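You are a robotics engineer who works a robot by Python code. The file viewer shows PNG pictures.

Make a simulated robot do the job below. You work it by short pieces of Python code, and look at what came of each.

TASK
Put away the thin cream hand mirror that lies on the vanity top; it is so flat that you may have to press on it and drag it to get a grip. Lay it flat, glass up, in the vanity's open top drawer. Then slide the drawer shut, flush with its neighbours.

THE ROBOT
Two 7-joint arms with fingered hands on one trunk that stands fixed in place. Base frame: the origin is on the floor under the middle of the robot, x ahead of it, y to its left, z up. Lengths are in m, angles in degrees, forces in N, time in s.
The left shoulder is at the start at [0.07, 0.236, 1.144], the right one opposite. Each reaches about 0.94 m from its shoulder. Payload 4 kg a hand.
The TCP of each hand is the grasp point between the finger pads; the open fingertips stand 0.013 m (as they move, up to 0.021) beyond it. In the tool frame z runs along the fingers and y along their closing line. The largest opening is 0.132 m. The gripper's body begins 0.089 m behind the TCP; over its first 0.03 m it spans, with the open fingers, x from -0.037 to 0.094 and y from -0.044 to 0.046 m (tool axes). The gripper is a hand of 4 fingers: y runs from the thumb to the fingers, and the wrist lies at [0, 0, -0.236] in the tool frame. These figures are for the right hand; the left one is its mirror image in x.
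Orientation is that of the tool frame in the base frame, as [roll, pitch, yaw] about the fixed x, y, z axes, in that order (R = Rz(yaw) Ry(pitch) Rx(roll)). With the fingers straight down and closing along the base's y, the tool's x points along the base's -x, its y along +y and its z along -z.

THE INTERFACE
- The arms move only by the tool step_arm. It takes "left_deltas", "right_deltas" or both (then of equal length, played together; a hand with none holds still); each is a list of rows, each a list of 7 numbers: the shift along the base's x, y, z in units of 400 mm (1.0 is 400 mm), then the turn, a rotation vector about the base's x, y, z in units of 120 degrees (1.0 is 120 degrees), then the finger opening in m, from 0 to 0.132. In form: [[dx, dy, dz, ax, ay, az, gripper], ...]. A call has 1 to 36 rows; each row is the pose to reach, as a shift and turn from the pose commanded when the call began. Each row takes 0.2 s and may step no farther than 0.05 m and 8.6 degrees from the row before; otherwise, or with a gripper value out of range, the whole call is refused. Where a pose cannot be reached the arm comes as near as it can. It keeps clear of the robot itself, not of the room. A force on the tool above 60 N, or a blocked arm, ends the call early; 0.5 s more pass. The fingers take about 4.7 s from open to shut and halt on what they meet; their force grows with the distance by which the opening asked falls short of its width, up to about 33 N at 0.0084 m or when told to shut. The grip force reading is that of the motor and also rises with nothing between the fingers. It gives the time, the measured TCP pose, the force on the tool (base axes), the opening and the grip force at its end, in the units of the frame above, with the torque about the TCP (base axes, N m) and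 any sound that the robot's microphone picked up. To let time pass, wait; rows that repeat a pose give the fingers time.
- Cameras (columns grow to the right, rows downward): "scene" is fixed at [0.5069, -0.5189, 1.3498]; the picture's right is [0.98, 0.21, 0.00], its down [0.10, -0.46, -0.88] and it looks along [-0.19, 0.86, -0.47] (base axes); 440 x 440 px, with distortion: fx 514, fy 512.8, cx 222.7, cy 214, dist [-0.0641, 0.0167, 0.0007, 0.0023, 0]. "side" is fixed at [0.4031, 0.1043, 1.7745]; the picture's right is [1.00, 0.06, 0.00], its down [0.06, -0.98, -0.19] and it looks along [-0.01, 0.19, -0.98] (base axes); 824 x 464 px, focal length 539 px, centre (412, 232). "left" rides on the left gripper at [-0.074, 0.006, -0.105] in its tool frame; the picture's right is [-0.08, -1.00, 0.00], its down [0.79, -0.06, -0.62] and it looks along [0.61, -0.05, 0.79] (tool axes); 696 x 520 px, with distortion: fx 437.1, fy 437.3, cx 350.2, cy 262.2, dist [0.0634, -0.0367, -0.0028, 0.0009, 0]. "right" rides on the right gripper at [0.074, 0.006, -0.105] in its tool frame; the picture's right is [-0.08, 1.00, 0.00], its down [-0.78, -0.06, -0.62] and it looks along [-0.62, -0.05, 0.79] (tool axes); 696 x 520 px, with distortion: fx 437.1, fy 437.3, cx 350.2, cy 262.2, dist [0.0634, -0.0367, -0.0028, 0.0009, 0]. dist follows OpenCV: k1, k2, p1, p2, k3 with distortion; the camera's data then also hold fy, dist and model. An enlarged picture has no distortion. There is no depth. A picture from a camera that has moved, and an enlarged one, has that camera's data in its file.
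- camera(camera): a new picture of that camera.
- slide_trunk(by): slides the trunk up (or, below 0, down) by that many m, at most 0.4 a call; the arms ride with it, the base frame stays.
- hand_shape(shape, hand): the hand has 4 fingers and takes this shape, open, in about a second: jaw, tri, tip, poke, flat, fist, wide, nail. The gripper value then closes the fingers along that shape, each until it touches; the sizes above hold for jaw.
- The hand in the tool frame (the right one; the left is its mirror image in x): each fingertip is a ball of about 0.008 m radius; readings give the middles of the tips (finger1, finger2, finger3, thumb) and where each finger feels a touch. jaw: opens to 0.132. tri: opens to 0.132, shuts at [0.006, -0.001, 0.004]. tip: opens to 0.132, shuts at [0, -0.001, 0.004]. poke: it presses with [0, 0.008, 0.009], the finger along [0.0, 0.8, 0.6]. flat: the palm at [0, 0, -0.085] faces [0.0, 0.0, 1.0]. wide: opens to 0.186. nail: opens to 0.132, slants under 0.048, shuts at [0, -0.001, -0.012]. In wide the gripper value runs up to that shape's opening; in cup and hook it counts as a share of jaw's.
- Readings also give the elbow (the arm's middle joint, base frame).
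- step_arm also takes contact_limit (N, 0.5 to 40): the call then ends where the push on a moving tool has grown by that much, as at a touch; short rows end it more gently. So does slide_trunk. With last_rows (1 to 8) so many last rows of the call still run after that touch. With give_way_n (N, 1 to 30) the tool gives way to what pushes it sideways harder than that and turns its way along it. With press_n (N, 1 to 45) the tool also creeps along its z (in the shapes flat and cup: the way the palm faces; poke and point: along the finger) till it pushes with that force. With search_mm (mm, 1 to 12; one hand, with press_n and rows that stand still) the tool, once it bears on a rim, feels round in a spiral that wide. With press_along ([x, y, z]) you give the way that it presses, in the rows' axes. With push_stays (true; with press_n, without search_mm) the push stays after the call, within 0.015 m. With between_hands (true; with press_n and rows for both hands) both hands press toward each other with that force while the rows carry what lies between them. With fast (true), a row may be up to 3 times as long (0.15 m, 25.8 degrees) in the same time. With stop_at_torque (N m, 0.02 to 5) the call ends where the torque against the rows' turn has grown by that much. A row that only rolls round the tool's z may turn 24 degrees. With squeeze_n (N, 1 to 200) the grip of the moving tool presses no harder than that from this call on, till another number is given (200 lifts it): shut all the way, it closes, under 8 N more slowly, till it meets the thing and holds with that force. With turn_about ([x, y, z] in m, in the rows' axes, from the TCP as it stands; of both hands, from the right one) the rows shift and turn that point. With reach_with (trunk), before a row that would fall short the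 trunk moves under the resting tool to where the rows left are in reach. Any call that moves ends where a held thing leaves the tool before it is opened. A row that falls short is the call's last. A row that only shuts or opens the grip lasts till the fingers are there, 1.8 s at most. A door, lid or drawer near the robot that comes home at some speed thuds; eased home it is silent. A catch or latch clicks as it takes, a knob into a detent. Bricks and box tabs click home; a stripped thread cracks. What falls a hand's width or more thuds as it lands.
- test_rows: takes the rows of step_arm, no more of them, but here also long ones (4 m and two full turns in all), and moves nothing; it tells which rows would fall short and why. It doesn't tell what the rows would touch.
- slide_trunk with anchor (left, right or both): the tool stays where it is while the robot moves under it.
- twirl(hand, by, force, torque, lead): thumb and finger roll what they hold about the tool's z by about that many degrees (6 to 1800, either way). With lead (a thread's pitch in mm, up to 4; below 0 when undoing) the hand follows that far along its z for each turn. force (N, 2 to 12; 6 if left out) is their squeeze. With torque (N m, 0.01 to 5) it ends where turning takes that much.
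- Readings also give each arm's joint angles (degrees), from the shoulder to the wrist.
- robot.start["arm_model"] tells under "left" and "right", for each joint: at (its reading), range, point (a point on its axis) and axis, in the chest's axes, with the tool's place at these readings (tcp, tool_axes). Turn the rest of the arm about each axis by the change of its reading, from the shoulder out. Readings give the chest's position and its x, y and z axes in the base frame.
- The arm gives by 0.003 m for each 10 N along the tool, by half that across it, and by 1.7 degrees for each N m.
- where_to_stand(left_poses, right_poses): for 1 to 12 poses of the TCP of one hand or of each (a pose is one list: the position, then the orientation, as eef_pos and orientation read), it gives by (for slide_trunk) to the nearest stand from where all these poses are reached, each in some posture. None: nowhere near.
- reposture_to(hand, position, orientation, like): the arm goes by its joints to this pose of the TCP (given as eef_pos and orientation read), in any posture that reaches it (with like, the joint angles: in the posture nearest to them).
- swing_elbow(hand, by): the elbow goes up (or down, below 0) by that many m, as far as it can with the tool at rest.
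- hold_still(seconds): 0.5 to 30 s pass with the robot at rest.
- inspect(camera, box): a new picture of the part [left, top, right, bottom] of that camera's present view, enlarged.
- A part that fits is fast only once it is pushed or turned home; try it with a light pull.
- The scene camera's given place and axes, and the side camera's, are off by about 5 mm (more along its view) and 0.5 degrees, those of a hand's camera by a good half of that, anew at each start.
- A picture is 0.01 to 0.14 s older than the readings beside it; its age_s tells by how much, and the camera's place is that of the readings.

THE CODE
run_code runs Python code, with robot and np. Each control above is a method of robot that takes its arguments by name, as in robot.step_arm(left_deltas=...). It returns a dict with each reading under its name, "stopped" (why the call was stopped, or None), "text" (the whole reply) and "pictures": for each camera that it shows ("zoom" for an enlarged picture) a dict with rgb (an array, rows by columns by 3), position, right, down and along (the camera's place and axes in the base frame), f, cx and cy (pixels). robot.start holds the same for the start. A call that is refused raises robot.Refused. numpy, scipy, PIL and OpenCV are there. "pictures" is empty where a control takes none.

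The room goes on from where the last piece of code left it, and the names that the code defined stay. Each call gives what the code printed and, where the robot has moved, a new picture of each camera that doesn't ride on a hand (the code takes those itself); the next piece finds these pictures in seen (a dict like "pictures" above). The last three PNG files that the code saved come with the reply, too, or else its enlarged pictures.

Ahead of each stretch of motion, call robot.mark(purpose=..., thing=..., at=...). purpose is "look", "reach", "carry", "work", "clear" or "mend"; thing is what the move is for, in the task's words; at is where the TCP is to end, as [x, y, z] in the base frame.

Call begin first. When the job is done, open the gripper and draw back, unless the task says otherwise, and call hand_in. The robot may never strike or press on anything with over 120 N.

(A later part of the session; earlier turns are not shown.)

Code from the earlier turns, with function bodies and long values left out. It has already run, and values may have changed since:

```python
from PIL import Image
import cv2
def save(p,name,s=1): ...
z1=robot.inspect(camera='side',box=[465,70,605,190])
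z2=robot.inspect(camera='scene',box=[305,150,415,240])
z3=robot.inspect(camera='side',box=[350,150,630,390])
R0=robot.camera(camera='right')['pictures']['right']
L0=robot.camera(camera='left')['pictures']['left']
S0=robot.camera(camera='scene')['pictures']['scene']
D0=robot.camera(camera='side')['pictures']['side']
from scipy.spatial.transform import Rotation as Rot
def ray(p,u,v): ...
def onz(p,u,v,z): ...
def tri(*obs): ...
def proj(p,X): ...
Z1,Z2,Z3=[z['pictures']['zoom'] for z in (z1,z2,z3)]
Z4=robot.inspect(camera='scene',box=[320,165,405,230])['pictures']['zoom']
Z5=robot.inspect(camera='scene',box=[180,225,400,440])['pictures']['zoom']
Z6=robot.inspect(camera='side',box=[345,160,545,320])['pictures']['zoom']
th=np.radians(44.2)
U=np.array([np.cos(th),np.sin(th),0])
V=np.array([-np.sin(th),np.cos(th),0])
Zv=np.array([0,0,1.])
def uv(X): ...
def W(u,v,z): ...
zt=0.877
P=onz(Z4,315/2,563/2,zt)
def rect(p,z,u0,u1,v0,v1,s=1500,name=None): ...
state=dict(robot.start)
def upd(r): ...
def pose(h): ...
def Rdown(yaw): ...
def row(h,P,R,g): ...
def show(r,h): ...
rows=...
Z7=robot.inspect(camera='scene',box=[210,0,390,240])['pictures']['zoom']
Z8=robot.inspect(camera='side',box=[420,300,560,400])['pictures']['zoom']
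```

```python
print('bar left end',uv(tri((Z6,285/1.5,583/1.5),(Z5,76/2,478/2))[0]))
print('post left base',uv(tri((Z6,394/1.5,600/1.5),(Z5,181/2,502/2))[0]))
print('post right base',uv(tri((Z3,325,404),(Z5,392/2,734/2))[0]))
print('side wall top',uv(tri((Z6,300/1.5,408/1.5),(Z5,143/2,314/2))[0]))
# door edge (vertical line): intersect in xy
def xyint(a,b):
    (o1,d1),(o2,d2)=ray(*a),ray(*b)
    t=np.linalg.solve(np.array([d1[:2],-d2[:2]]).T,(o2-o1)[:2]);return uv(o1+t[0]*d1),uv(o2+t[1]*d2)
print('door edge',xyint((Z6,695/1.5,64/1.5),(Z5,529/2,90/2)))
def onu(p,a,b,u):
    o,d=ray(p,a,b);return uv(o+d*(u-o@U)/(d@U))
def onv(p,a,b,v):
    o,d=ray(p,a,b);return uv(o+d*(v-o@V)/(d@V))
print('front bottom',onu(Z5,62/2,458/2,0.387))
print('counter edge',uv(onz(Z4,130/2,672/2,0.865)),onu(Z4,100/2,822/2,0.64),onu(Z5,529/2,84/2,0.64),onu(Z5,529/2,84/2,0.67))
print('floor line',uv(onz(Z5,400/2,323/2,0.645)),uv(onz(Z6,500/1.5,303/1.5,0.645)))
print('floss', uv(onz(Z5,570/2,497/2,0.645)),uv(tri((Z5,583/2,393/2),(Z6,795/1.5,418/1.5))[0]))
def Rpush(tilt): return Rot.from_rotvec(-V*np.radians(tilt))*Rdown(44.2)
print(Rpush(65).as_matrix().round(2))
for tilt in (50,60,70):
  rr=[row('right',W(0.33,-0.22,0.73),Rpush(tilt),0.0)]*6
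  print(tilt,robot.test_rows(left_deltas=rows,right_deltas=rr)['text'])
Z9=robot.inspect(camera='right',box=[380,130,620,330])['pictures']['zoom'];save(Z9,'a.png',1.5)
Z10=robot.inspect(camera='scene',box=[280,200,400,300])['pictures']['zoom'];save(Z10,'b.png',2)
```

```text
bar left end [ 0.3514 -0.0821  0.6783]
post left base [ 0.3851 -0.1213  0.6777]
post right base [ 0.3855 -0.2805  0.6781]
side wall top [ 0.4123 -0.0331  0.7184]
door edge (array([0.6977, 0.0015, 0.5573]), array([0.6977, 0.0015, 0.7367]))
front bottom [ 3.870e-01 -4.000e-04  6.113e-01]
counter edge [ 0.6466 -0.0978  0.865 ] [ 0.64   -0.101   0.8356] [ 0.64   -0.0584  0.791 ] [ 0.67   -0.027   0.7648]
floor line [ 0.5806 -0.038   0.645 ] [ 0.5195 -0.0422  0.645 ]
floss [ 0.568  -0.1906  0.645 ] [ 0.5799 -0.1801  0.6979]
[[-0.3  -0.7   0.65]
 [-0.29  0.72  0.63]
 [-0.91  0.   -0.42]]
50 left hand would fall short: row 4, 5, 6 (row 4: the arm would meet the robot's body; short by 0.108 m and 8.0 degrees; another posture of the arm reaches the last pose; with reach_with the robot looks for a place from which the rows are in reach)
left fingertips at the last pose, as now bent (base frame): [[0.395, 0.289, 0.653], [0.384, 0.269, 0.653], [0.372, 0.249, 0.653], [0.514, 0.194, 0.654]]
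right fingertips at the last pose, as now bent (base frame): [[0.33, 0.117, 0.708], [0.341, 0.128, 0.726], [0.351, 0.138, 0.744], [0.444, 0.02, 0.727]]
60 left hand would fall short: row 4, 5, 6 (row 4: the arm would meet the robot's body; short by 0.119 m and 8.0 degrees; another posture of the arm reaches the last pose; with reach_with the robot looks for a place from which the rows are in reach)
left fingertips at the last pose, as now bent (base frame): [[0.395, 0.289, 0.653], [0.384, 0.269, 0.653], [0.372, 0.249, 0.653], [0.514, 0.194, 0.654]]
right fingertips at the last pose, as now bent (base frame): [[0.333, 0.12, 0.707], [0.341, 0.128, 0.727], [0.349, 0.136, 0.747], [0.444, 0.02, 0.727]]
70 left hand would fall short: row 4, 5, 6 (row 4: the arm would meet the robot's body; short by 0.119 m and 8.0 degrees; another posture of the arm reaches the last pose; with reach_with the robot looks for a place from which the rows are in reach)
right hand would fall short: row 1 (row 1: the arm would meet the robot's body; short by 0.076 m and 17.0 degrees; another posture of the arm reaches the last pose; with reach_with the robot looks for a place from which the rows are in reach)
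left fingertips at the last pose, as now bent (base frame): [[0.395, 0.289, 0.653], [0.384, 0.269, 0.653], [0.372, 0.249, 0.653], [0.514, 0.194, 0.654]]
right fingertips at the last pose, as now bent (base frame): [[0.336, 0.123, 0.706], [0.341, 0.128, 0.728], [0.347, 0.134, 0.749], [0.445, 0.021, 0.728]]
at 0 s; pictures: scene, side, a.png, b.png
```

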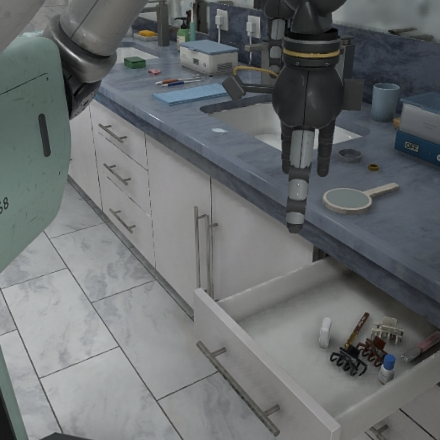

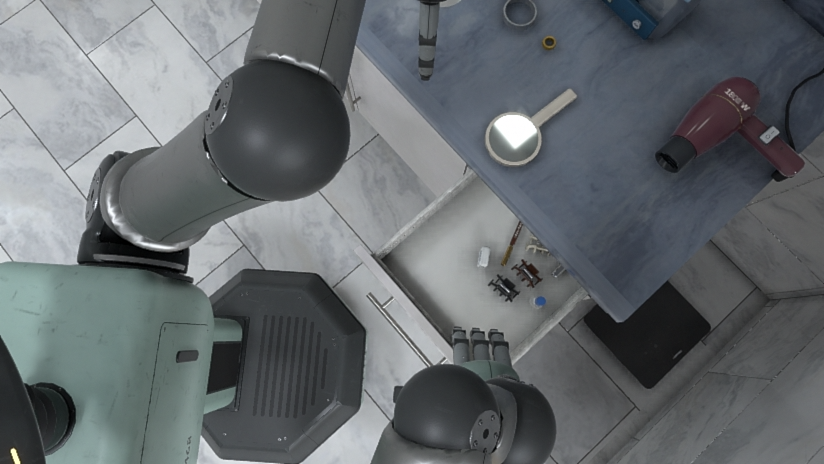

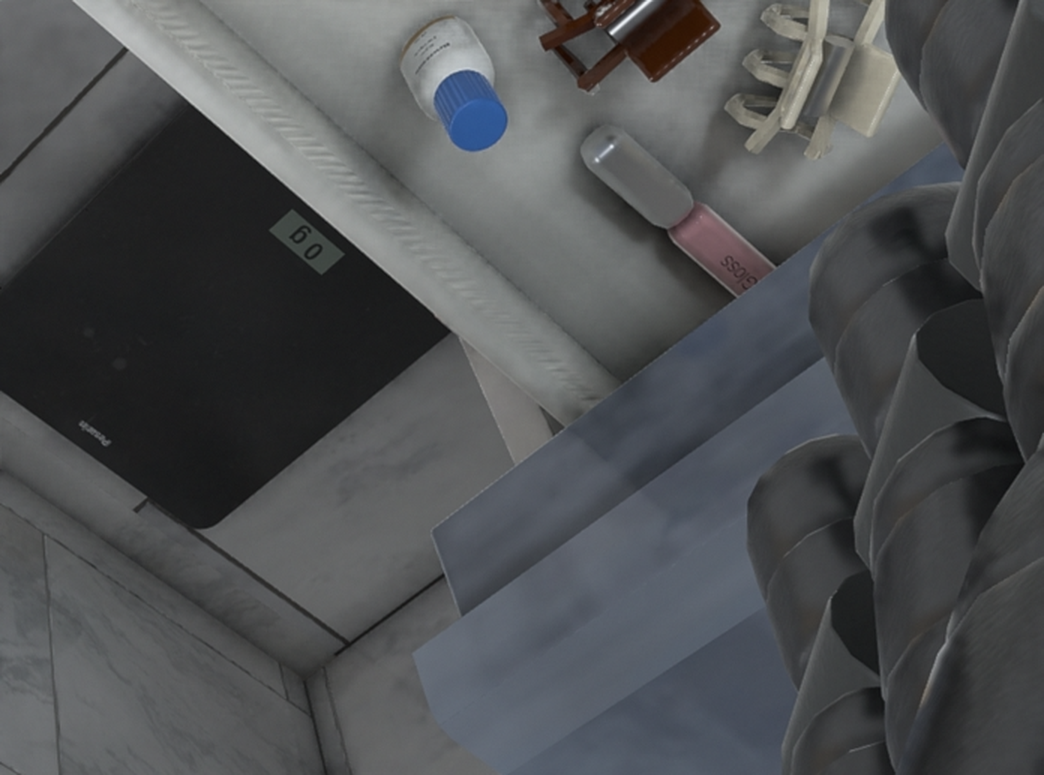

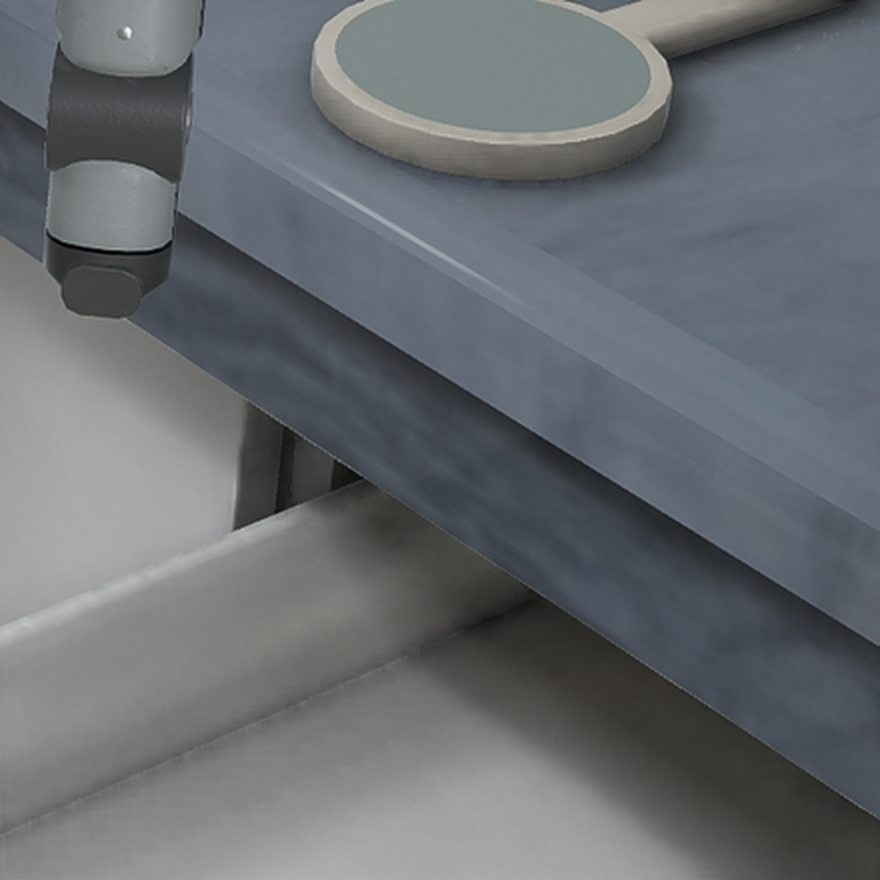

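```python
def T(**k):
    return ' | '.join(l for l in robot.test_rows(**k)['text'].split('\n') if 'fingertips' not in l)
base=rows[:3]
for P,y in [([0.445,0.33,0.91],45),([0.445,0.28,0.91],45),([0.445,0.23,0.91],45),([0.65,0.23,0.91],45),([0.3,0.3,0.91],45)]:
    print(P,T(left_deltas=base+[row('left',P,Rdown(y),0.1)]))
print('low',T(left_deltas=base+[row('left',[0.44,0.38,0.91],Rdown(50),0.1),row('left',[0.44,0.36,0.76],Rdown(50),0.1),row('left',[0.445,0.23,0.76],Rdown(60),0.1),row('left',[0.445,0.23,0.66],Rdown(60),0.1)]))
rr=[row('right',[0.4,-0.35,1.0],Rdown(0),0.0)]*6
print('far right',T(left_deltas=rows,right_deltas=rr))
for tilt in (30,45,55):
  rr=[row('right',W(0.30,-0.25,0.80),Rpush(tilt),0.0),row('right',W(0.32,-0.21,0.68),Rpush(tilt),0.0),row('right',W(0.65,-0.21,0.68),Rpush(tilt),0.0)]
  print(tilt,T(right_deltas=rr))
```

```text
[0.445, 0.33, 0.91] left hand would fall short: row 4 (row 4: the arm would meet the robot's body; short by 0.033 m and 1.0 degrees; another posture of the arm reaches the last pose; with reach_with the robot looks for a place from which the rows are in reach)
[0.445, 0.28, 0.91] left hand would fall short: row 4 (row 4: the arm would meet the robot's body; short by 0.065 m and 1.0 degrees; another posture of the arm reaches the last pose; with reach_with the robot looks for a place from which the rows are in reach)
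[0.445, 0.23, 0.91] left hand would fall short: row 4 (row 4: the arm would meet the robot's body; short by 0.108 m and 1.0 degrees; another posture of the arm reaches the last pose; with reach_with the robot looks for a place from which the rows are in reach)
[0.65, 0.23, 0.91] every row is in reach
[0.3, 0.3, 0.91] left hand would fall short: row 4 (row 4: the arm would meet the robot's body; short by 0.141 m and 2.0 degrees; the last pose is in reach with the trunk moved by -0.15 m; with reach_with the robot looks for a place from which the rows are in reach)
low left hand would fall short: row 6, 7 (row 6: the arm would meet the robot's body; short by 0.075 m and 5.0 degrees; another posture of the arm reaches the last pose; with reach_with the robot looks for a place from which the rows are in reach)
far right left hand would fall short: row 4, 5, 6 (row 4: the arm would meet the robot's body; short by 0.119 m and 8.0 degrees; another posture of the arm reaches the last pose; with reach_with the robot looks for a place from which the rows are in reach)
30 right hand would fall short: row 3 (row 3: the arm would meet the robot's body; short by 0.038 m and 0.0 degrees; no clear posture reaches the last pose from here; it does with the tool turned by [21.0, -22.0, 0.0] degrees about the base axes; with reach_with the robot looks for a place from which the rows are in reach)
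45 every row is in reach
55 every row is in reach
at 0 s; pictures: scene, side
```

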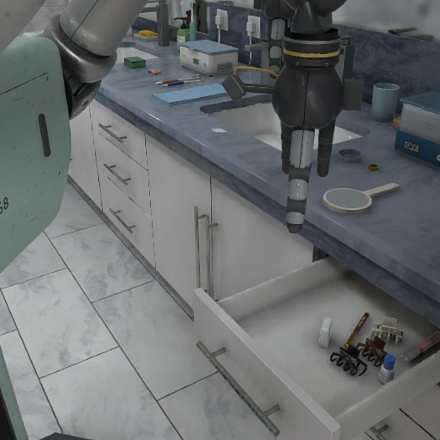

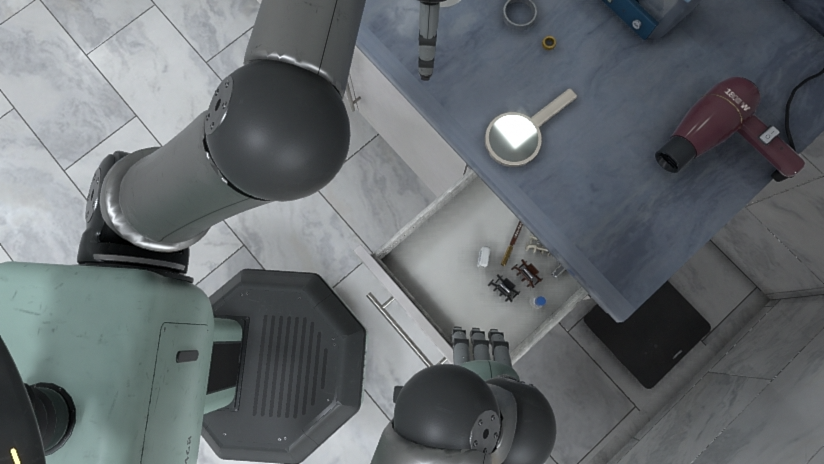

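```python
from scipy.optimize import least_squares
AM=robot.start['arm_model']
def fk(h,q,chest=None):
    m=AM[h];R=np.eye(3);t=np.zeros(3);pts=[]
    c=np.array(state['chest position'] if chest is None else chest);CA=np.array(state['chest axes']).T
    for i in range(7):
        p=np.array(m['point'][i]);a=np.array(m['axis'][i]);a=a/np.linalg.norm(a)
        pts.append(c+CA@(R@p+t))
        Ri=Rot.from_rotvec(a*np.radians(q[i]-m['at'][i])).as_matrix()
        t=t+R@(p-Ri@p);R=R@Ri
    return c+CA@(R@np.array(m['tcp'])+t),CA@R@np.array(m['tool_axes']).T,np.array(pts)
def ik(h,P,Rt,q0,chest=None,w=1e-5):
    rg=np.array(AM[h]['range'])
    def f(q):
        p,R,_=fk(h,q,chest)
        return np.r_[p-P,0.3*Rot.from_matrix(R@Rt.as_matrix().T).as_rotvec(),w*(q-q0)]
    s=least_squares(f,np.clip(q0,rg[:,0]+.1,rg[:,1]-.1),bounds=(rg[:,0],rg[:,1]),x_scale=50)
    return s.x,np.linalg.norm(s.fun[:6])
rng=np.random.default_rng(0)
rg=np.array(AM['left']['range'])
for P,y in [([0.56,0.459,0.93],41.5),(W(0.48,-0.145,0.91),60),(W(0.485,-0.145,0.658),60)]:
    print(np.round(P,3));sols=[]
    for k in range(40):
        q,e=ik('left',np.array(P),Rdown(y),rng.uniform(rg[:,0],rg[:,1]))
        if e<1e-3: sols.append(q)
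    for q in sorted(sols,key=lambda q:q[1]): print('  ',q.round(0),fk('left',q)[2][3].round(3))
```

```text
[0.56  0.459 0.93 ]
   [110.  -7. 103.  78.  84.  21. -28.] [0.4   0.221 1.255]
   [110.  -7. 103.  78.  84.  21. -28.] [0.4   0.221 1.255]
   [118.  -5. 116.  82.  70.  31. -34.] [0.383 0.231 1.297]
   [136.   7. 147.  90.  26.  46. -58.] [0.325 0.294 1.374]
   [136.   7. 147.  90.  26.  46. -58.] [0.325 0.294 1.374]
   [136.   7. 147.  90.  26.  46. -58.] [0.325 0.294 1.374]
   [ 123.   52. -128.   79.  -84.   21. -118.] [0.275 0.494 1.256]
   [ 123.   52. -128.   78.  -84.   21. -118.] [0.275 0.494 1.255]
   [ 123.   52. -128.   78.  -84.   21. -118.] [0.275 0.494 1.255]
   [ 123.   52. -128.   78.  -84.   21. -118.] [0.275 0.494 1.255]
   [ 123.   52. -128.   78.  -84.   21. -118.] [0.275 0.494 1.255]
   [ -53.  129.   46.   80.  -80.   24. -116.] [0.274 0.49  1.268]
   [-38. 147.   6.  88. -42.  43. -97.] [0.275 0.422 1.355]
   [-38. 147.   6.  88. -42.  43. -97.] [0.275 0.422 1.355]
[0.445 0.231 0.91 ]
   [ 140.   38. -140.  124.  -57.   23.  -44.] [0.275 0.431 1.347]
   [ 135.   41. -133.  124.  -63.   21.  -45.] [0.281 0.446 1.325]
   [ 119.   48. -111.  122.  -81.   16.  -48.] [0.298 0.474 1.256]
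   [ 117.   48. -109.  122.  -82.   16.  -48.] [0.3   0.475 1.25 ]
   [ 115.   49. -106.  122.  -84.   15.  -48.] [0.302 0.477 1.242]
   [ 115.   49. -106.  122.  -84.   15.  -48.] [0.302 0.477 1.242]
   [ 115.   49. -106.  122.  -84.   15.  -48.] [0.302 0.477 1.242]
   [ 115.   49. -106.  122.  -84.   15.  -48.] [0.302 0.477 1.242]
   [-36. 147.  33. 125. -49.  24. -42.] [0.268 0.41  1.371]
   [-36. 147.  33. 125. -49.  24. -42.] [0.268 0.41  1.371]
   [-36. 147.  33. 125. -49.  24. -42.] [0.268 0.41  1.372]
   [-36. 147.  33. 125. -49.  24. -42.] [0.268 0.41  1.372]
   [-36. 147.  33. 125. -49.  24. -42.] [0.268 0.41  1.372]
   [-36. 147.  33. 125. -49.  24. -42.] [0.268 0.41  1.372]
[0.449 0.234 0.658]
   [   4.  -14.   19.  109.  -41. -113.  170.] [0.123 0.159 0.808]
   [   4.  -14.   18.  109.  -40. -113.  170.] [0.123 0.16  0.807]
   [   4.  -14.   17.  109.  -38. -113.  169.] [0.121 0.163 0.806]
   [   0.    1.   -2.  111.    4. -111.  148.] [0.103 0.243 0.796]
   [   2.    9.  -11.  110.   25. -112.  138.] [0.11  0.282 0.8  ]
   [   2.    9.  -12.  110.   26. -112.  137.] [0.111 0.285 0.801]
   [   3.   12.  -15.  109.   33. -112.  134.] [0.117 0.298 0.804]
   [   4.   15.  -19.  109.   41. -113.  130.] [0.124 0.313 0.808]
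   [   6.   18.  -24.  108.   51. -115.  126.] [0.136 0.331 0.815]
   [   6.   18.  -24.  108.   51. -115.  126.] [0.136 0.331 0.815]
   [ 104.   30. -147.  109.  -39.   -3.  -49.] [0.376 0.396 1.191]
   [ 102.   33. -143.  109.  -43.   -4.  -51.] [0.371 0.408 1.18 ]
   [  79.   46. -107.  106.  -67.  -14.  -62.] [0.327 0.463 1.082]
   [ 57.  46. -76. 103. -84. -24. -67.] [0.293 0.466 1.005]
   [ 57.  46. -76. 103. -84. -24. -67.] [0.293 0.466 1.005]
at 0 s; pictures: none, as the robot has not moved
```

```python
def path(h,yp=60):
    d=np.array([0,0,h])
    L=[([0.56,0.459,0.93],41.5),([0.56,0.459,0.878],41.5),([0.56,0.459,0.92],41.5),(W(0.47,-0.145,0.91),yp),(W(0.47,-0.145,0.78),yp),(W(0.485,-0.145,0.658),yp),(W(0.475,-0.145,0.80),yp)]
    return [row('left',np.array(P)-d,Rdown(y),0.11) for P,y in L]
for h in (-0.15,0.05,0.1,0.15,0.2,0.25,0.3):
    print(h,T(left_deltas=path(h)))
o=lambda y:list(Rdown(y).as_euler('xyz',degrees=True))
print(robot.where_to_stand(left_poses=[[0.56,0.459,0.878]+o(41.5),list(W(0.47,-0.145,0.91))+o(60),list(W(0.485,-0.145,0.658))+o(60)])['text'])
```

```text
-0.15 left hand would fall short: row 4, 5, 6, 7 (row 4: the arm would meet the robot's body; short by 0.099 m and 7.0 degrees; another posture of the arm reaches the last pose; with reach_with the robot looks for a place from which the rows are in reach)
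0.05 left hand would fall short: row 4, 5, 6, 7 (row 4: the arm would meet the robot's body; short by 0.122 m and 8.0 degrees; another posture of the arm reaches the last pose; with reach_with the robot looks for a place from which the rows are in reach)
0.1 left hand would fall short: row 4, 5, 6, 7 (row 4: the arm would meet the robot's body; short by 0.098 m and 7.0 degrees; another posture of the arm reaches the last pose; with reach_with the robot looks for a place from which the rows are in reach)
0.15 left hand would fall short: row 4, 5, 6, 7 (row 4: the arm would meet the robot's body; short by 0.085 m and 6.0 degrees; another posture of the arm reaches the last pose; with reach_with the robot looks for a place from which the rows are in reach)
0.2 left hand would fall short: row 4, 5, 6, 7 (row 4: the arm would meet the robot's body; short by 0.076 m and 5.0 degrees; another posture of the arm reaches the last pose; with reach_with the robot looks for a place from which the rows are in reach)
0.25 left hand would fall short: row 4, 5, 6, 7 (row 4: the arm would meet the robot's body; short by 0.067 m and 5.0 degrees; another posture of the arm reaches the last pose; with reach_with the robot looks for a place from which the rows are in reach)
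0.3 left hand would fall short: row 4, 5, 7 (row 4: joint 2, 3 at its end (1 is at the shoulder); short by 0.048 m and 3.0 degrees; another posture of the arm reaches the last pose; with reach_with the robot looks for a place from which the rows are in reach)
by: 0.0
at 0 s; pictures: scene, side
```

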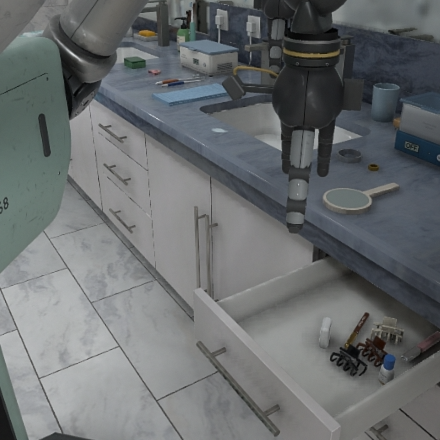

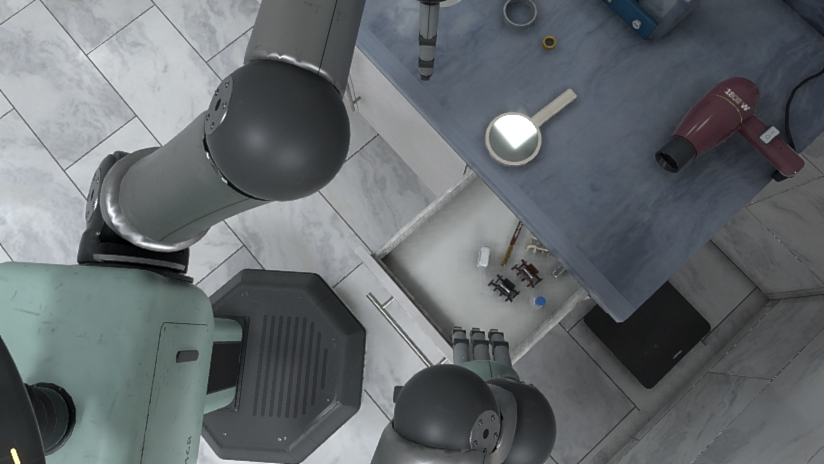

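```python
q0=np.array(state['left_joint angles']);c0=np.array(state['chest position'])
P0,Rl0=pose('left')
def sim(qa,qb,c):
    for s in np.linspace(0,1,9):
        p,R,pts=fk('left',qa+(qb-qa)*s,c);print('   ',p.round(3),'z',R[:,2].round(2),'y',R[:,1].round(2),'elb',pts[3].round(2))
for h in (0.2,0.25):
    c=c0+[0,0,h]
    qa=q0.copy()
    for hh in np.linspace(0,h,10): qa,e=ik('left',P0,Rl0,qa,c0+[0,0,hh])
    qb,e=ik('left',np.array([0.555,0.455,0.95]),Rdown(41.5),np.array([35,10,20,75,0,-100,100.]),c)
    print(h,qa.round(0),qb.round(0),e)
    print('  riding');sim(q0,qb,c);print('  anchored');sim(qa,qb,c)
    q=qb
    for P,Rr in [([0.56,0.459,0.878],Rdown(41.5)),([0.56,0.459,0.905],Rdown(41.5)),(W(0.58,-0.11,0.905),Rdown(50)),(W(0.47,-0.145,0.895),Rdown(60)),(W(0.47,-0.145,0.78),Rdown(60)),(W(0.485,-0.145,0.658),Rdown(60)),(W(0.47,-0.145,0.78),Rdown(60))]:
        q,e=ik('left',np.array(P),Rr,q,c);print('  ->',q.round(0),round(e,4),fk('left',q,c)[2][3].round(2))
```

```text
0.2 [ 119.   -4.  103.  110.   70.   24. -106.] [  27.   12.   22.   87.   -0. -115.  107.] 0.006259140582823181
  riding
    [0.397 0.518 1.325] z [ 0. -0. -1.] y [ 0.  1. -0.] elb [0.3  0.24 1.61]
    [0.425 0.627 1.291] z [ 0.09  0.29 -0.95] y [-0.6   0.78  0.18] elb [0.35 0.25 1.55]
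    [0.438 0.736 1.305] z [ 0.13  0.63 -0.77] y [-0.9   0.41  0.18] elb [0.39 0.26 1.48]
    [0.47  0.804 1.357] z [ 0.23  0.85 -0.46] y [-0.96  0.27  0.  ] elb [0.41 0.27 1.4 ]
    [0.545 0.805 1.401] z [ 0.46  0.86 -0.2 ] y [-0.89  0.44 -0.14] elb [0.41 0.28 1.32]
    [0.644 0.741 1.379] z [ 0.73  0.66 -0.18] y [-0.68  0.7  -0.2 ] elb [0.4  0.29 1.24]
    [0.708 0.636 1.268] z [ 0.83  0.35 -0.43] y [-0.49  0.83 -0.25] elb [0.36 0.3  1.17]
    [0.683 0.531 1.099] z [ 0.58  0.09 -0.81] y [-0.51  0.82 -0.27] elb [0.31 0.31 1.1 ]
    [0.558 0.456 0.946] z [ 0.01  0.01 -1.  ] y [-0.66  0.75 -0.  ] elb [0.25 0.32 1.05]
  anchored
    [0.399 0.521 1.125] z [-0.  0. -1.] y [ 0.  1. -0.] elb [0.38 0.24 1.51]
    [0.392 0.657 1.136] z [ 0.05  0.39 -0.92] y [-0.5   0.8   0.32] elb [0.4  0.25 1.45]
    [0.399 0.766 1.199] z [ 0.12  0.72 -0.68] y [-0.78  0.49  0.38] elb [0.42 0.26 1.38]
    [0.444 0.818 1.281] z [ 0.28  0.88 -0.39] y [-0.88  0.4   0.25] elb [0.42 0.27 1.32]
    [0.53  0.802 1.333] z [ 0.54  0.82 -0.21] y [-0.82  0.56  0.1 ] elb [0.4  0.28 1.26]
    [0.626 0.73  1.316] z [ 0.77  0.59 -0.26] y [-0.61  0.79 -0.02] elb [0.38 0.29 1.2 ]
    [0.682 0.628 1.22 ] z [ 0.8   0.3  -0.52] y [-0.44  0.89 -0.16] elb [0.35 0.3  1.14]
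    [0.661 0.528 1.078] z [ 0.53  0.08 -0.84] y [-0.48  0.85 -0.23] elb [0.3  0.31 1.09]
    [0.558 0.456 0.946] z [ 0.01  0.01 -1.  ] y [-0.66  0.75 -0.  ] elb [0.25 0.32 1.05]
  -> [  25.   11.   22.   79.    0. -106.  107.] 0.0 [0.24 0.31 1.05]
  -> [  26.   11.   22.   82.   -0. -110.  107.] 0.0 [0.24 0.31 1.05]
  -> [  10.    2.   12.  106.   -0. -115.  128.] 0.0072 [0.16 0.25 1.01]
  -> [  -1.    0.   -2.  117.   -0. -115.  152.] 0.0081 [0.1  0.23 1.  ]
  -> [ -4.   0.  -2. 102.  -0. -98. 152.] 0.0 [0.08 0.24 0.99]
  -> [  0.   0.  -0.  78.  -1. -79. 151.] 0.0 [0.1  0.24 1.  ]
  -> [ -4.   0.  -2. 102.  -0. -98. 152.] 0.0 [0.08 0.23 0.99]
0.25 [ 114.   -3.  106.  110.   68.   18. -107.] [  24.   11.   21.   83.    3. -109.  105.] 5.3031899213895e-07
  riding
    [0.397 0.518 1.375] z [ 0. -0. -1.] y [ 0.  1. -0.] elb [0.3  0.24 1.66]
    [0.425 0.626 1.341] z [ 0.07  0.29 -0.95] y [-0.59  0.79  0.19] elb [0.35 0.25 1.6 ]
    [0.44  0.732 1.352] z [ 0.11  0.62 -0.78] y [-0.88  0.42  0.21] elb [0.39 0.26 1.52]
    [0.476 0.8   1.397] z [ 0.21  0.85 -0.49] y [-0.96  0.27  0.05] elb [0.41 0.27 1.44]
    [0.554 0.803 1.432] z [ 0.43  0.87 -0.24] y [-0.9   0.43 -0.09] elb [0.41 0.28 1.36]
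    [0.654 0.742 1.401] z [ 0.7   0.68 -0.22] y [-0.71  0.68 -0.16] elb [0.4  0.29 1.28]
    [0.717 0.641 1.283] z [ 0.8   0.38 -0.47] y [-0.52  0.82 -0.22] elb [0.36 0.3  1.21]
    [0.688 0.534 1.108] z [ 0.56  0.11 -0.82] y [-0.52  0.82 -0.24] elb [0.3  0.31 1.15]
    [0.555 0.455 0.95 ] z [-0. -0. -1.] y [-0.66  0.75 -0.  ] elb [0.24 0.31 1.1 ]
  anchored
    [0.399 0.52  1.125] z [-0.  0. -1.] y [ 0.  1. -0.] elb [0.39 0.25 1.53]
    [0.389 0.66  1.142] z [ 0.04  0.39 -0.92] y [-0.47  0.82  0.33] elb [0.41 0.26 1.47]
    [0.398 0.768 1.207] z [ 0.11  0.71 -0.7 ] y [-0.74  0.53  0.42] elb [0.42 0.27 1.41]
    [0.447 0.82  1.286] z [ 0.28  0.85 -0.44] y [-0.84  0.44  0.31] elb [0.41 0.28 1.34]
    [0.534 0.806 1.333] z [ 0.53  0.8  -0.28] y [-0.8   0.58  0.16] elb [0.4  0.29 1.28]
    [0.628 0.736 1.312] z [ 0.74  0.59 -0.34] y [-0.62  0.79  0.02] elb [0.37 0.3  1.23]
    [0.681 0.635 1.218] z [ 0.75  0.31 -0.58] y [-0.46  0.88 -0.13] elb [0.33 0.3  1.18]
    [0.658 0.533 1.08 ] z [ 0.49  0.09 -0.87] y [-0.5   0.84 -0.2 ] elb [0.29 0.31 1.13]
    [0.555 0.455 0.95 ] z [-0. -0. -1.] y [-0.66  0.75 -0.  ] elb [0.24 0.31 1.1 ]
  -> [ 24.  10.  22.  72.   3. -98. 105.] 0.0 [0.23 0.31 1.09]
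  -> [  24.   11.   21.   76.    3. -102.  105.] 0.0 [0.23 0.31 1.1 ]
  -> [   8.    4.    8.  100.    9. -109.  123.] 0.0 [0.15 0.27 1.06]
  -> [  -2.    5.   -8.  111.   14. -109.  145.] 0.0 [0.09 0.26 1.05]
  -> [ -3.   0.  -5.  94.  12. -90. 142.] 0.0 [0.08 0.24 1.04]
  -> [  4.  -2.   2.  66.   7. -69. 142.] 0.0 [0.12 0.22 1.05]
  -> [ -4.   0.  -4.  94.   9. -90. 145.] 0.0 [0.08 0.24 1.04]
at 0 s; pictures: none, as the robot has not moved
```

```python
for h in (0,0.1,0.2,0.3):
    c=c0+[0,0,h];out=[]
    for z in (0.9,0.78,0.658):
        q,e=ik('left',np.array([0.56,0.459,0.9]),Rdown(41.5),np.array([118,-5,116,82,70,31,-34.]),c)
        for y in np.arange(0.45,0.1,-0.01):
            q,e=ik('left',np.array([0.445,y,z]),Rdown(50),q,c)
            if e>5e-4:break
        out.append((z,round(y+0.01,2),q.round(0).tolist()))
    print(h,out)
def swing(P,Rr,q,c,sgn=-1,n=60):
    rg=np.array(AM['left']['range'])
    def J(q):
        p,R,pts=fk('left',q,c);Jm=np.zeros((6,7));Je=np.zeros(7)
        for i in range(7):
            d=q.copy();d[i]+=1e-3;p2,R2,pt2=fk('left',d,c)
            Jm[:3,i]=p2-p;Jm[3:,i]=Rot.from_matrix(R2@R.T).as_rotvec();Je[i]=pt2[3,2]-pts[3,2]
        return Jm,Je
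    for k in range(n):
        Jm,Je=J(q);nv=np.linalg.svd(Jm)[2][-1];nv*=np.sign(nv@Je)*sgn
        q2,e=ik('left',P,Rr,q+nv*6,c)
        done=np.linalg.norm(q2-q)<1
        if k%4==0 or done: print('    ',q.round(0),fk('left',q,c)[2][3].round(3))
        if done: break
        q=q2
    return q
for h in (0.2,0.25):
    c=c0+[0,0,h]
    for P,y,qi in ((P0,0,[114,-3,106,110,68,18,-107.]),(np.array([0.555,0.455,0.94]),41.5,[100,-5,116,82,60,10,-34.])):
        q,e=ik('left',P,Rdown(y),np.array(qi),c);print(h,P);swing(P,Rdown(y),q,c,n=56)
```

```text
0 [(0.9, np.float64(0.29), [143.0, -23.0, 147.0, 124.0, 42.0, 25.0, -37.0]), (0.78, np.float64(0.29), [123.0, -23.0, 147.0, 120.0, 41.0, 8.0, -35.0]), (0.658, np.float64(0.28), [104.0, -23.0, 147.0, 109.0, 38.0, -2.0, -28.0])]
0.1 [(0.9, np.float64(0.29), [127.0, -23.0, 147.0, 121.0, 41.0, 11.0, -36.0]), (0.78, np.float64(0.29), [107.0, -23.0, 147.0, 112.0, 38.0, -1.0, -30.0]), (0.658, np.float64(0.26), [89.0, -23.0, 147.0, 95.0, 33.0, -6.0, -20.0])]
0.2 [(0.9, np.float64(0.29), [110.0, -23.0, 147.0, 114.0, 39.0, 0.0, -31.0]), (0.78, np.float64(0.27), [92.0, -23.0, 147.0, 99.0, 34.0, -6.0, -22.0]), (0.658, np.float64(0.22), [74.0, -23.0, 147.0, 77.0, 26.0, -3.0, -10.0])]
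0.3 [(0.9, np.float64(0.27), [95.0, -23.0, 147.0, 102.0, 36.0, -5.0, -24.0]), (0.78, np.float64(0.23), [77.0, -23.0, 147.0, 81.0, 28.0, -4.0, -12.0]), (0.658, np.float64(0.46), [42.0, 18.0, 147.0, 12.0, 35.0, 16.0, -13.0])]
0.2 [0.3989 0.5205 1.1245]
     [ 119.   -4.  102.  110.   71.   24. -106.] [0.379 0.24  1.505]
     [ 109.   -5.   92.  108.   84.   18. -103.] [0.401 0.235 1.454]
0.2 [0.555 0.455 0.94 ]
     [ 97.  -5. 120.  79.  63.  13. -34.] [0.418 0.234 1.371]
     [ 89.  -8. 105.  75.  75.   3. -27.] [0.418 0.219 1.328]
     [ 81.  -9.  92.  72.  84.  -8. -22.] [0.414 0.214 1.287]
0.25 [0.3989 0.5205 1.1245]
     [ 114.   -3.  106.  110.   68.   18. -107.] [0.392 0.247 1.527]
     [ 102.   -5.   94.  108.   83.   11. -103.] [0.411 0.238 1.465]
     [ 102.   -5.   94.  107.   84.   10. -103.] [0.412 0.238 1.461]
0.25 [0.555 0.455 0.94 ]
     [ 92.  -3. 122.  74.  59.  10. -32.] [0.419 0.244 1.389]
     [ 84.  -6. 108.  71.  71.   0. -24.] [0.416 0.228 1.348]
     [ 76.  -7.  93.  67.  80. -11. -18.] [0.408 0.222 1.307]
     [ 72.  -7.  86.  65.  84. -17. -15.] [0.402 0.222 1.289]
at 0 s; pictures: none, as the robot has not moved
```

```python
def dev(qa,qb,c):
    a=fk('left',qa,c)[0];b=fk('left',qb,c)[0];m=0
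    for s in np.linspace(0,1,21):
        p=fk('left',qa+(qb-qa)*s,c)[0];t=np.clip((p-a)@(b-a)/((b-a)@(b-a)),0,1);m=max(m,np.linalg.norm(p-a-t*(b-a)))
    return round(m,3)
Ppre=np.array([0.555,0.455,0.96])
for h in (0.22,0.25,0.3):
    c=c0+[0,0,h];qa=q0.copy()
    for hh in np.linspace(0,h,10): qa,e=ik('left',P0,Rl0,qa,c0+[0,0,hh])
    print(h)
    for g in ([24,11,21,83,3,-109,105],[30,0,38,78,45,-100,85],[35,-3,45,75,65,-90,75],[45,-6,55,70,80,-70,50]):
        qb,e=ik('left',Ppre,Rdown(41.5),np.array(g,float),c)
        print('  ',qb.round(0),round(e,4),'ride',dev(q0,qb,c),'anch',dev(qa,qb,c))
for h in (0,0.25):
  for tl in (15,30,45,60):
    for ax in ([1,0,0],[0.5,-0.86,0]):
        Rt=Rot.from_rotvec(np.array(ax)*np.radians(tl))*Rdown(25)
        print(h,tl,ax,T(left_deltas=[row('left',[0.52,0.50,1.03-h],Rt,0.12)]+path(h))[:130])
```

```text
0.22
   [  26.   12.   20.   86.    3. -115.  105.] 0.0 ride 0.336 anch 0.378
   [  26.   13.   18.   86.    8. -115.  102.] 0.0 ride 0.333 anch 0.377
   [  26.   13.   18.   86.    8. -115.  102.] 0.0 ride 0.333 anch 0.377
   [  26.   13.   18.   86.    8. -115.  102.] 0.0001 ride 0.333 anch 0.377
0.25
   [  25.   11.   21.   84.    3. -111.  105.] 0.0 ride 0.339 anch 0.38
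   [  24.   17.   10.   82.   30. -112.   87.] 0.0 ride 0.322 anch 0.372
   [  25.   19.    4.   80.   42. -113.   79.] 0.0 ride 0.315 anch 0.37
   [  26.   22.   -0.   78.   51. -115.   73.] 0.0 ride 0.31 anch 0.369
0.3
   [  23.   10.   21.   78.    3. -104.  105.] 0.0 ride 0.346 anch 0.383
   [  24.   14.   11.   76.   33. -104.   83.] 0.0 ride 0.323 anch 0.365
   [  25.   16.    6.   73.   47. -105.   73.] 0.0 ride 0.312 anch 0.357
   [  28.   18.    1.   69.   63. -107.   61.] 0.0 ride 0.298 anch 0.348
0 15 [1, 0, 0] left hand would fall short: row 5, 6, 7, 8 (row 5: the arm would meet the robot's body; short by 0.132 m and 9.0 degrees; another 
0 15 [0.5, -0.86, 0] left hand would fall short: row 5, 6, 7, 8 (row 5: the arm would meet the robot's body; short by 0.11 m and 7.0 degrees; another p
0 30 [1, 0, 0] left hand would fall short: row 5, 6, 7, 8 (row 5: the arm would meet the robot's body; short by 0.11 m and 8.0 degrees; another p
0 30 [0.5, -0.86, 0] left hand would fall short: row 5, 6, 7, 8 (row 5: the arm would meet the robot's body; short by 0.12 m and 8.0 degrees; another p
0 45 [1, 0, 0] left hand would fall short: row 1, 2, 5, 6, 7, 8 (row 1: the arm would meet the robot's body; short by 0.068 m and 22.0 degrees; a
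0 45 [0.5, -0.86, 0] left hand would fall short: row 5, 6, 7, 8 (row 5: the arm would meet the robot's body; short by 0.111 m and 8.0 degrees; another 
0 60 [1, 0, 0] left hand would fall short: row 1, 2, 5, 6, 7, 8 (row 1: the arm would meet the robot's body; short by 0.089 m and 37.0 degrees; a
0 60 [0.5, -0.86, 0] left hand would fall short: row 5, 6, 7, 8 (row 5: the arm would meet the robot's body; short by 0.11 m and 8.0 degrees; another p
0.25 15 [1, 0, 0] left hand would fall short: row 5, 6, 7, 8 (row 5: the arm would meet the other arm; short by 0.07 m and 5.0 degrees; another post
0.25 15 [0.5, -0.86, 0] left hand would fall short: row 5, 6, 7, 8 (row 5: the arm would meet the other arm; short by 0.075 m and 5.0 degrees; another pos
0.25 30 [1, 0, 0] left hand would fall short: row 5, 6, 7, 8 (row 5: the arm would meet the other arm; short by 0.074 m and 5.0 degrees; another pos
0.25 30 [0.5, -0.86, 0] left hand would fall short: row 5, 6, 7, 8 (row 5: the arm would meet the other arm; short by 0.069 m and 5.0 degrees; another pos
0.25 45 [1, 0, 0] left hand would fall short: row 5, 6, 7, 8 (row 5: the arm would meet the other arm; short by 0.075 m and 5.0 degrees; another pos
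0.25 45 [0.5, -0.86, 0] left hand would fall short: row 5, 6, 7, 8 (row 5: the arm would meet the other arm; short by 0.072 m and 5.0 degrees; another pos
0.25 60 [1, 0, 0] left hand would fall short: row 1, 2, 5, 6, 7, 8 (row 1: the arm would meet the robot's body; short by 0.147 m and 26.0 degrees; a
0.25 60 [0.5, -0.86, 0] left hand would fall short: row 2, 3, 4, 5, 6, 7, 8 (row 2: the arm would meet the other arm; short by 0.072 m and 40.0 degrees; a
at 0 s; pictures: scene, side
```

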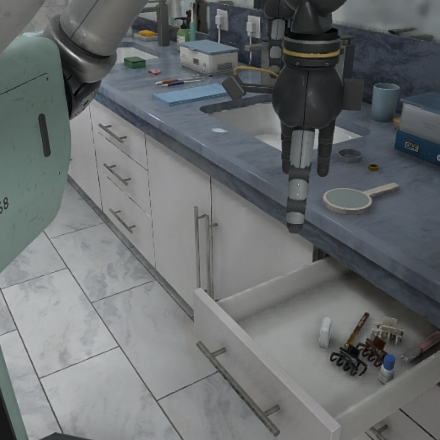

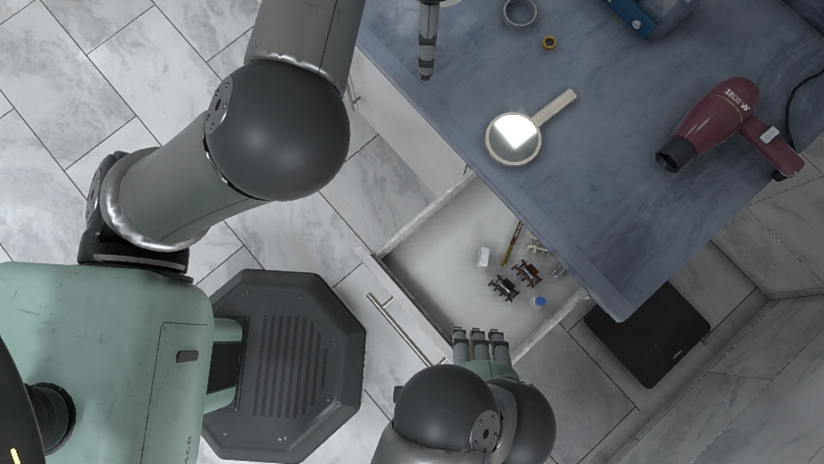

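```python
Ppre=W(0.708,-0.061,0.965);Rpre=Rot.from_rotvec(-V*np.radians(8))*Rdown(41.5)
robot.mark(purpose='reach',thing='hand mirror',at=[0.56,0.459,0.878])
r=upd(robot.slide_trunk(by=0.24,anchor='left'));show(r,'left');print(r['right_eef_pos'])
qb,e=ik('left',Ppre,Rpre,np.array([24,14,15,83,15,-104,96.]));print(qb.round(0),e)
if r['stopped'] is None:
    try:
        r=upd(robot.reposture_to(hand='left',position=[float(x) for x in Ppre],orientation=[float(x) for x in Rpre.as_euler('xyz',degrees=True)],like=[float(x) for x in qb]))
        print(r['text'])
        L1=robot.camera(camera='left')['pictures']['left'];save(L1,'l1.png',1.5)
    except robot.Refused as ex: print('refused',ex)
```

```text
stopped None t 4.0
  left_eef_pos [0.3995, 0.5182, 1.1247]
  left_orientation [-179.9, -0.2, 180.0]
  left_force [0.3, 0.0, -0.9]
  left_torque [0.0, 0.01, -0.03]
  left_gripper_width 0.1317
  left_gripper_force 0.0
  left_shape jaw
  left_fingertips [[-0.0235, 0.0744, 0.0048], [0.0004, 0.0742, 0.0058], [0.0228, 0.0738, 0.0048], [0.0, -0.0757, 0.0038]]
  left_joint angles [115.1, -3.6, 105.6, 110.5, 68.2, 18.7, -107.1]
  left_elbow [0.3876, 0.2429, 1.522]
  chest position [0.0027, 0.0018, 1.3841]
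[0.4844, 0.0367, 1.3217]
[  18.   14.   13.   94.   17. -109.  100.] 4.7257182822820843e-07
time: 11.6
left_eef_pos: [0.5503, 0.4499, 0.9657]
left_orientation: [179.6, 8.2, -138.7]
left_force: [0.0, 0.2, -0.1]
left_torque: [-0.01, 0.03, 0.03]
left_gripper_width: 0.1318
left_gripper_force: 0.0
left_shape: jaw
left_fingertips: [[-0.0235, 0.0744, 0.0048], [0.0004, 0.0742, 0.0058], [0.0228, 0.0738, 0.0048], [0.0, -0.0757, 0.0038]]
left_joint angles: [18.3, 14.2, 12.5, 93.8, 17.0, -108.5, 99.6]
left_elbow: [0.2031, 0.3253, 1.0763]
right_eef_pos: [0.484, 0.0362, 1.3222]
right_orientation: [-179.9, -0.1, -180.0]
right_force: [-0.3, -0.1, 0.8]
right_torque: [-0.01, -0.01, -0.01]
right_gripper_width: 0.1317
right_gripper_force: 0.1
right_shape: jaw
right_fingertips: [[0.023, 0.0732, 0.006], [0.0004, 0.0736, 0.0046], [-0.0225, 0.0743, 0.0046], [0.0002, -0.0747, 0.003]]
right_joint angles: [132.7, 2.2, -104.0, 83.9, -83.7, 43.7, 78.7]
right_elbow: [0.3287, -0.2168, 1.614]
trunk travel left (down, up): [-0.863, 0.077]
chest position: [0.0026, 0.0002, 1.3845]
chest axes: [[1.0, 0.0, -0.0016], [0.0, 1.0, -0.0006], [0.0016, 0.0006, 1.0]]
at 12 s; pictures: scene, side, l1.png
```

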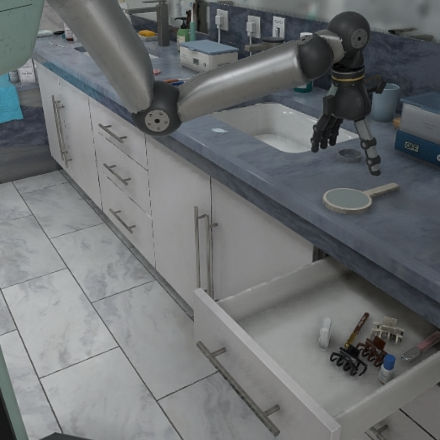

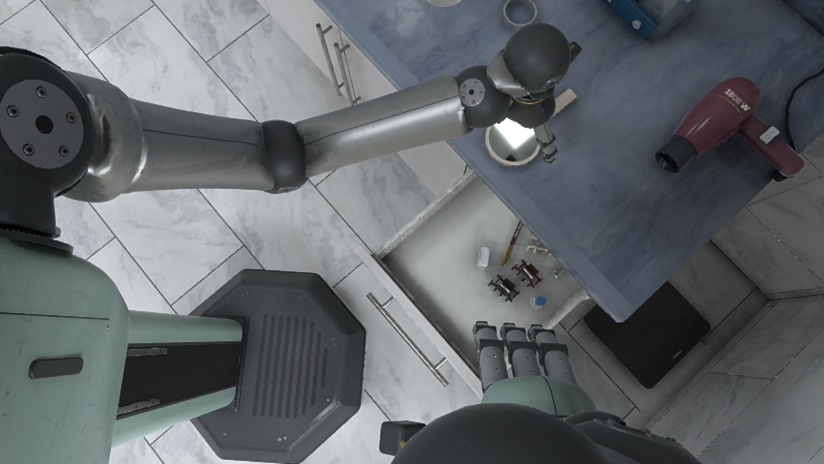

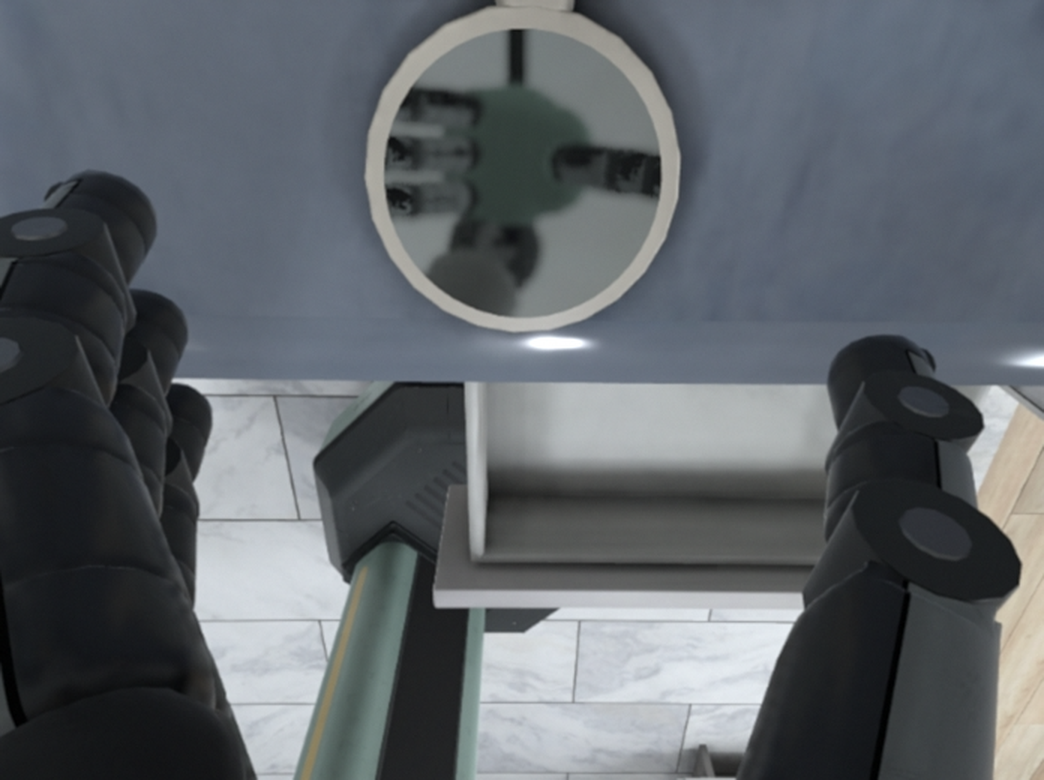

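```python
def rimfit(p,zs):
    im=p['rgb'].astype(int);m=((im[...,0]>140)&(im[...,0]>im[...,2]+3)).astype(np.uint8)
    m=cv2.morphologyEx(m,cv2.MORPH_CLOSE,np.ones((3,3),np.uint8))
    cs,_=cv2.findContours(m,cv2.RETR_EXTERNAL,cv2.CHAIN_APPROX_NONE);c=max(cs,key=cv2.contourArea)[:,0]
    for z in zs:
        P=np.array([onz(p,a,b,z) for a,b in c[::3]])[:,:2]
        s=least_squares(lambda x:np.linalg.norm(P-x[:2],axis=1)-x[2],np.r_[P.mean(0),0.05],loss='cauchy',f_scale=0.0005)
        print(z,s.x.round(4),uv([*s.x[:2],z]))
rimfit(L1,(0.872,0.877,0.882))
print('counter edge',uv(onz(L1,500/1.5,381/1.5,0.865)))
print('front corner',uv(onz(L1,434/1.5,606/1.5,0.739)),'inner wall top',uv(onz(L1,484/1.5,555/1.5,0.718)),'floor corner',uv(onz(L1,488/1.5,498/1.5,0.645)))
def Rp(tilt): return Rot.from_rotvec(-V*np.radians(tilt))*Rdown(44.2-90)
L=[([0.56,0.459,0.878],Rdown(41.5)),([0.56,0.459,0.905],Rdown(41.5)),(W(0.47,-0.145,0.895),Rdown(55)),(W(0.47,-0.145,0.78),Rdown(55)),(W(0.485,-0.145,0.658),Rdown(55)),(W(0.48,-0.145,0.78),Rdown(55)),(W(0.31,-0.15,0.78),Rp(25)),(W(0.32,-0.15,0.69),Rp(35)),(W(0.66,-0.15,0.68),Rp(50))]
print(T(left_deltas=[row('left',P,Rr,0.11) for P,Rr in L]))
Zs=robot.inspect(camera='scene',box=[290,70,410,225])['pictures']['zoom'];save(Zs,'a.png',2)
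p,Rr=pose('left');tips=p+Rr.apply(state['left_fingertips']);print(proj(Zs,tips)*2)
print(proj(L1,tips)*1.5)
```

```text
0.872 [0.5853 0.1722 0.0487] [ 0.5396 -0.2846  0.872 ]
0.877 [-0.2215  0.4272  0.8491] [0.139  0.4607 0.877 ]
0.882 [-217.319    93.8123  237.1761] [-90.3956 218.7623   0.882 ]
counter edge [ 0.6465 -0.0544  0.865 ]
front corner [ 0.3862 -0.0039  0.739 ] inner wall top [ 0.417  -0.0397  0.718 ] floor corner [ 0.4114 -0.0392  0.645 ]
every row is in reach
[[340.90333434 435.92362138]
 [290.47996138 458.32031548]
 [242.75383973 475.08225016]
 [580.92135509 599.81750491]]
[[ 96.04378634 196.74391196]
 [141.15291846 314.47442891]
 [171.22470687 406.60577838]
 [894.23091672 366.78264059]]
at 12 s; pictures: scene, side, a.png
```

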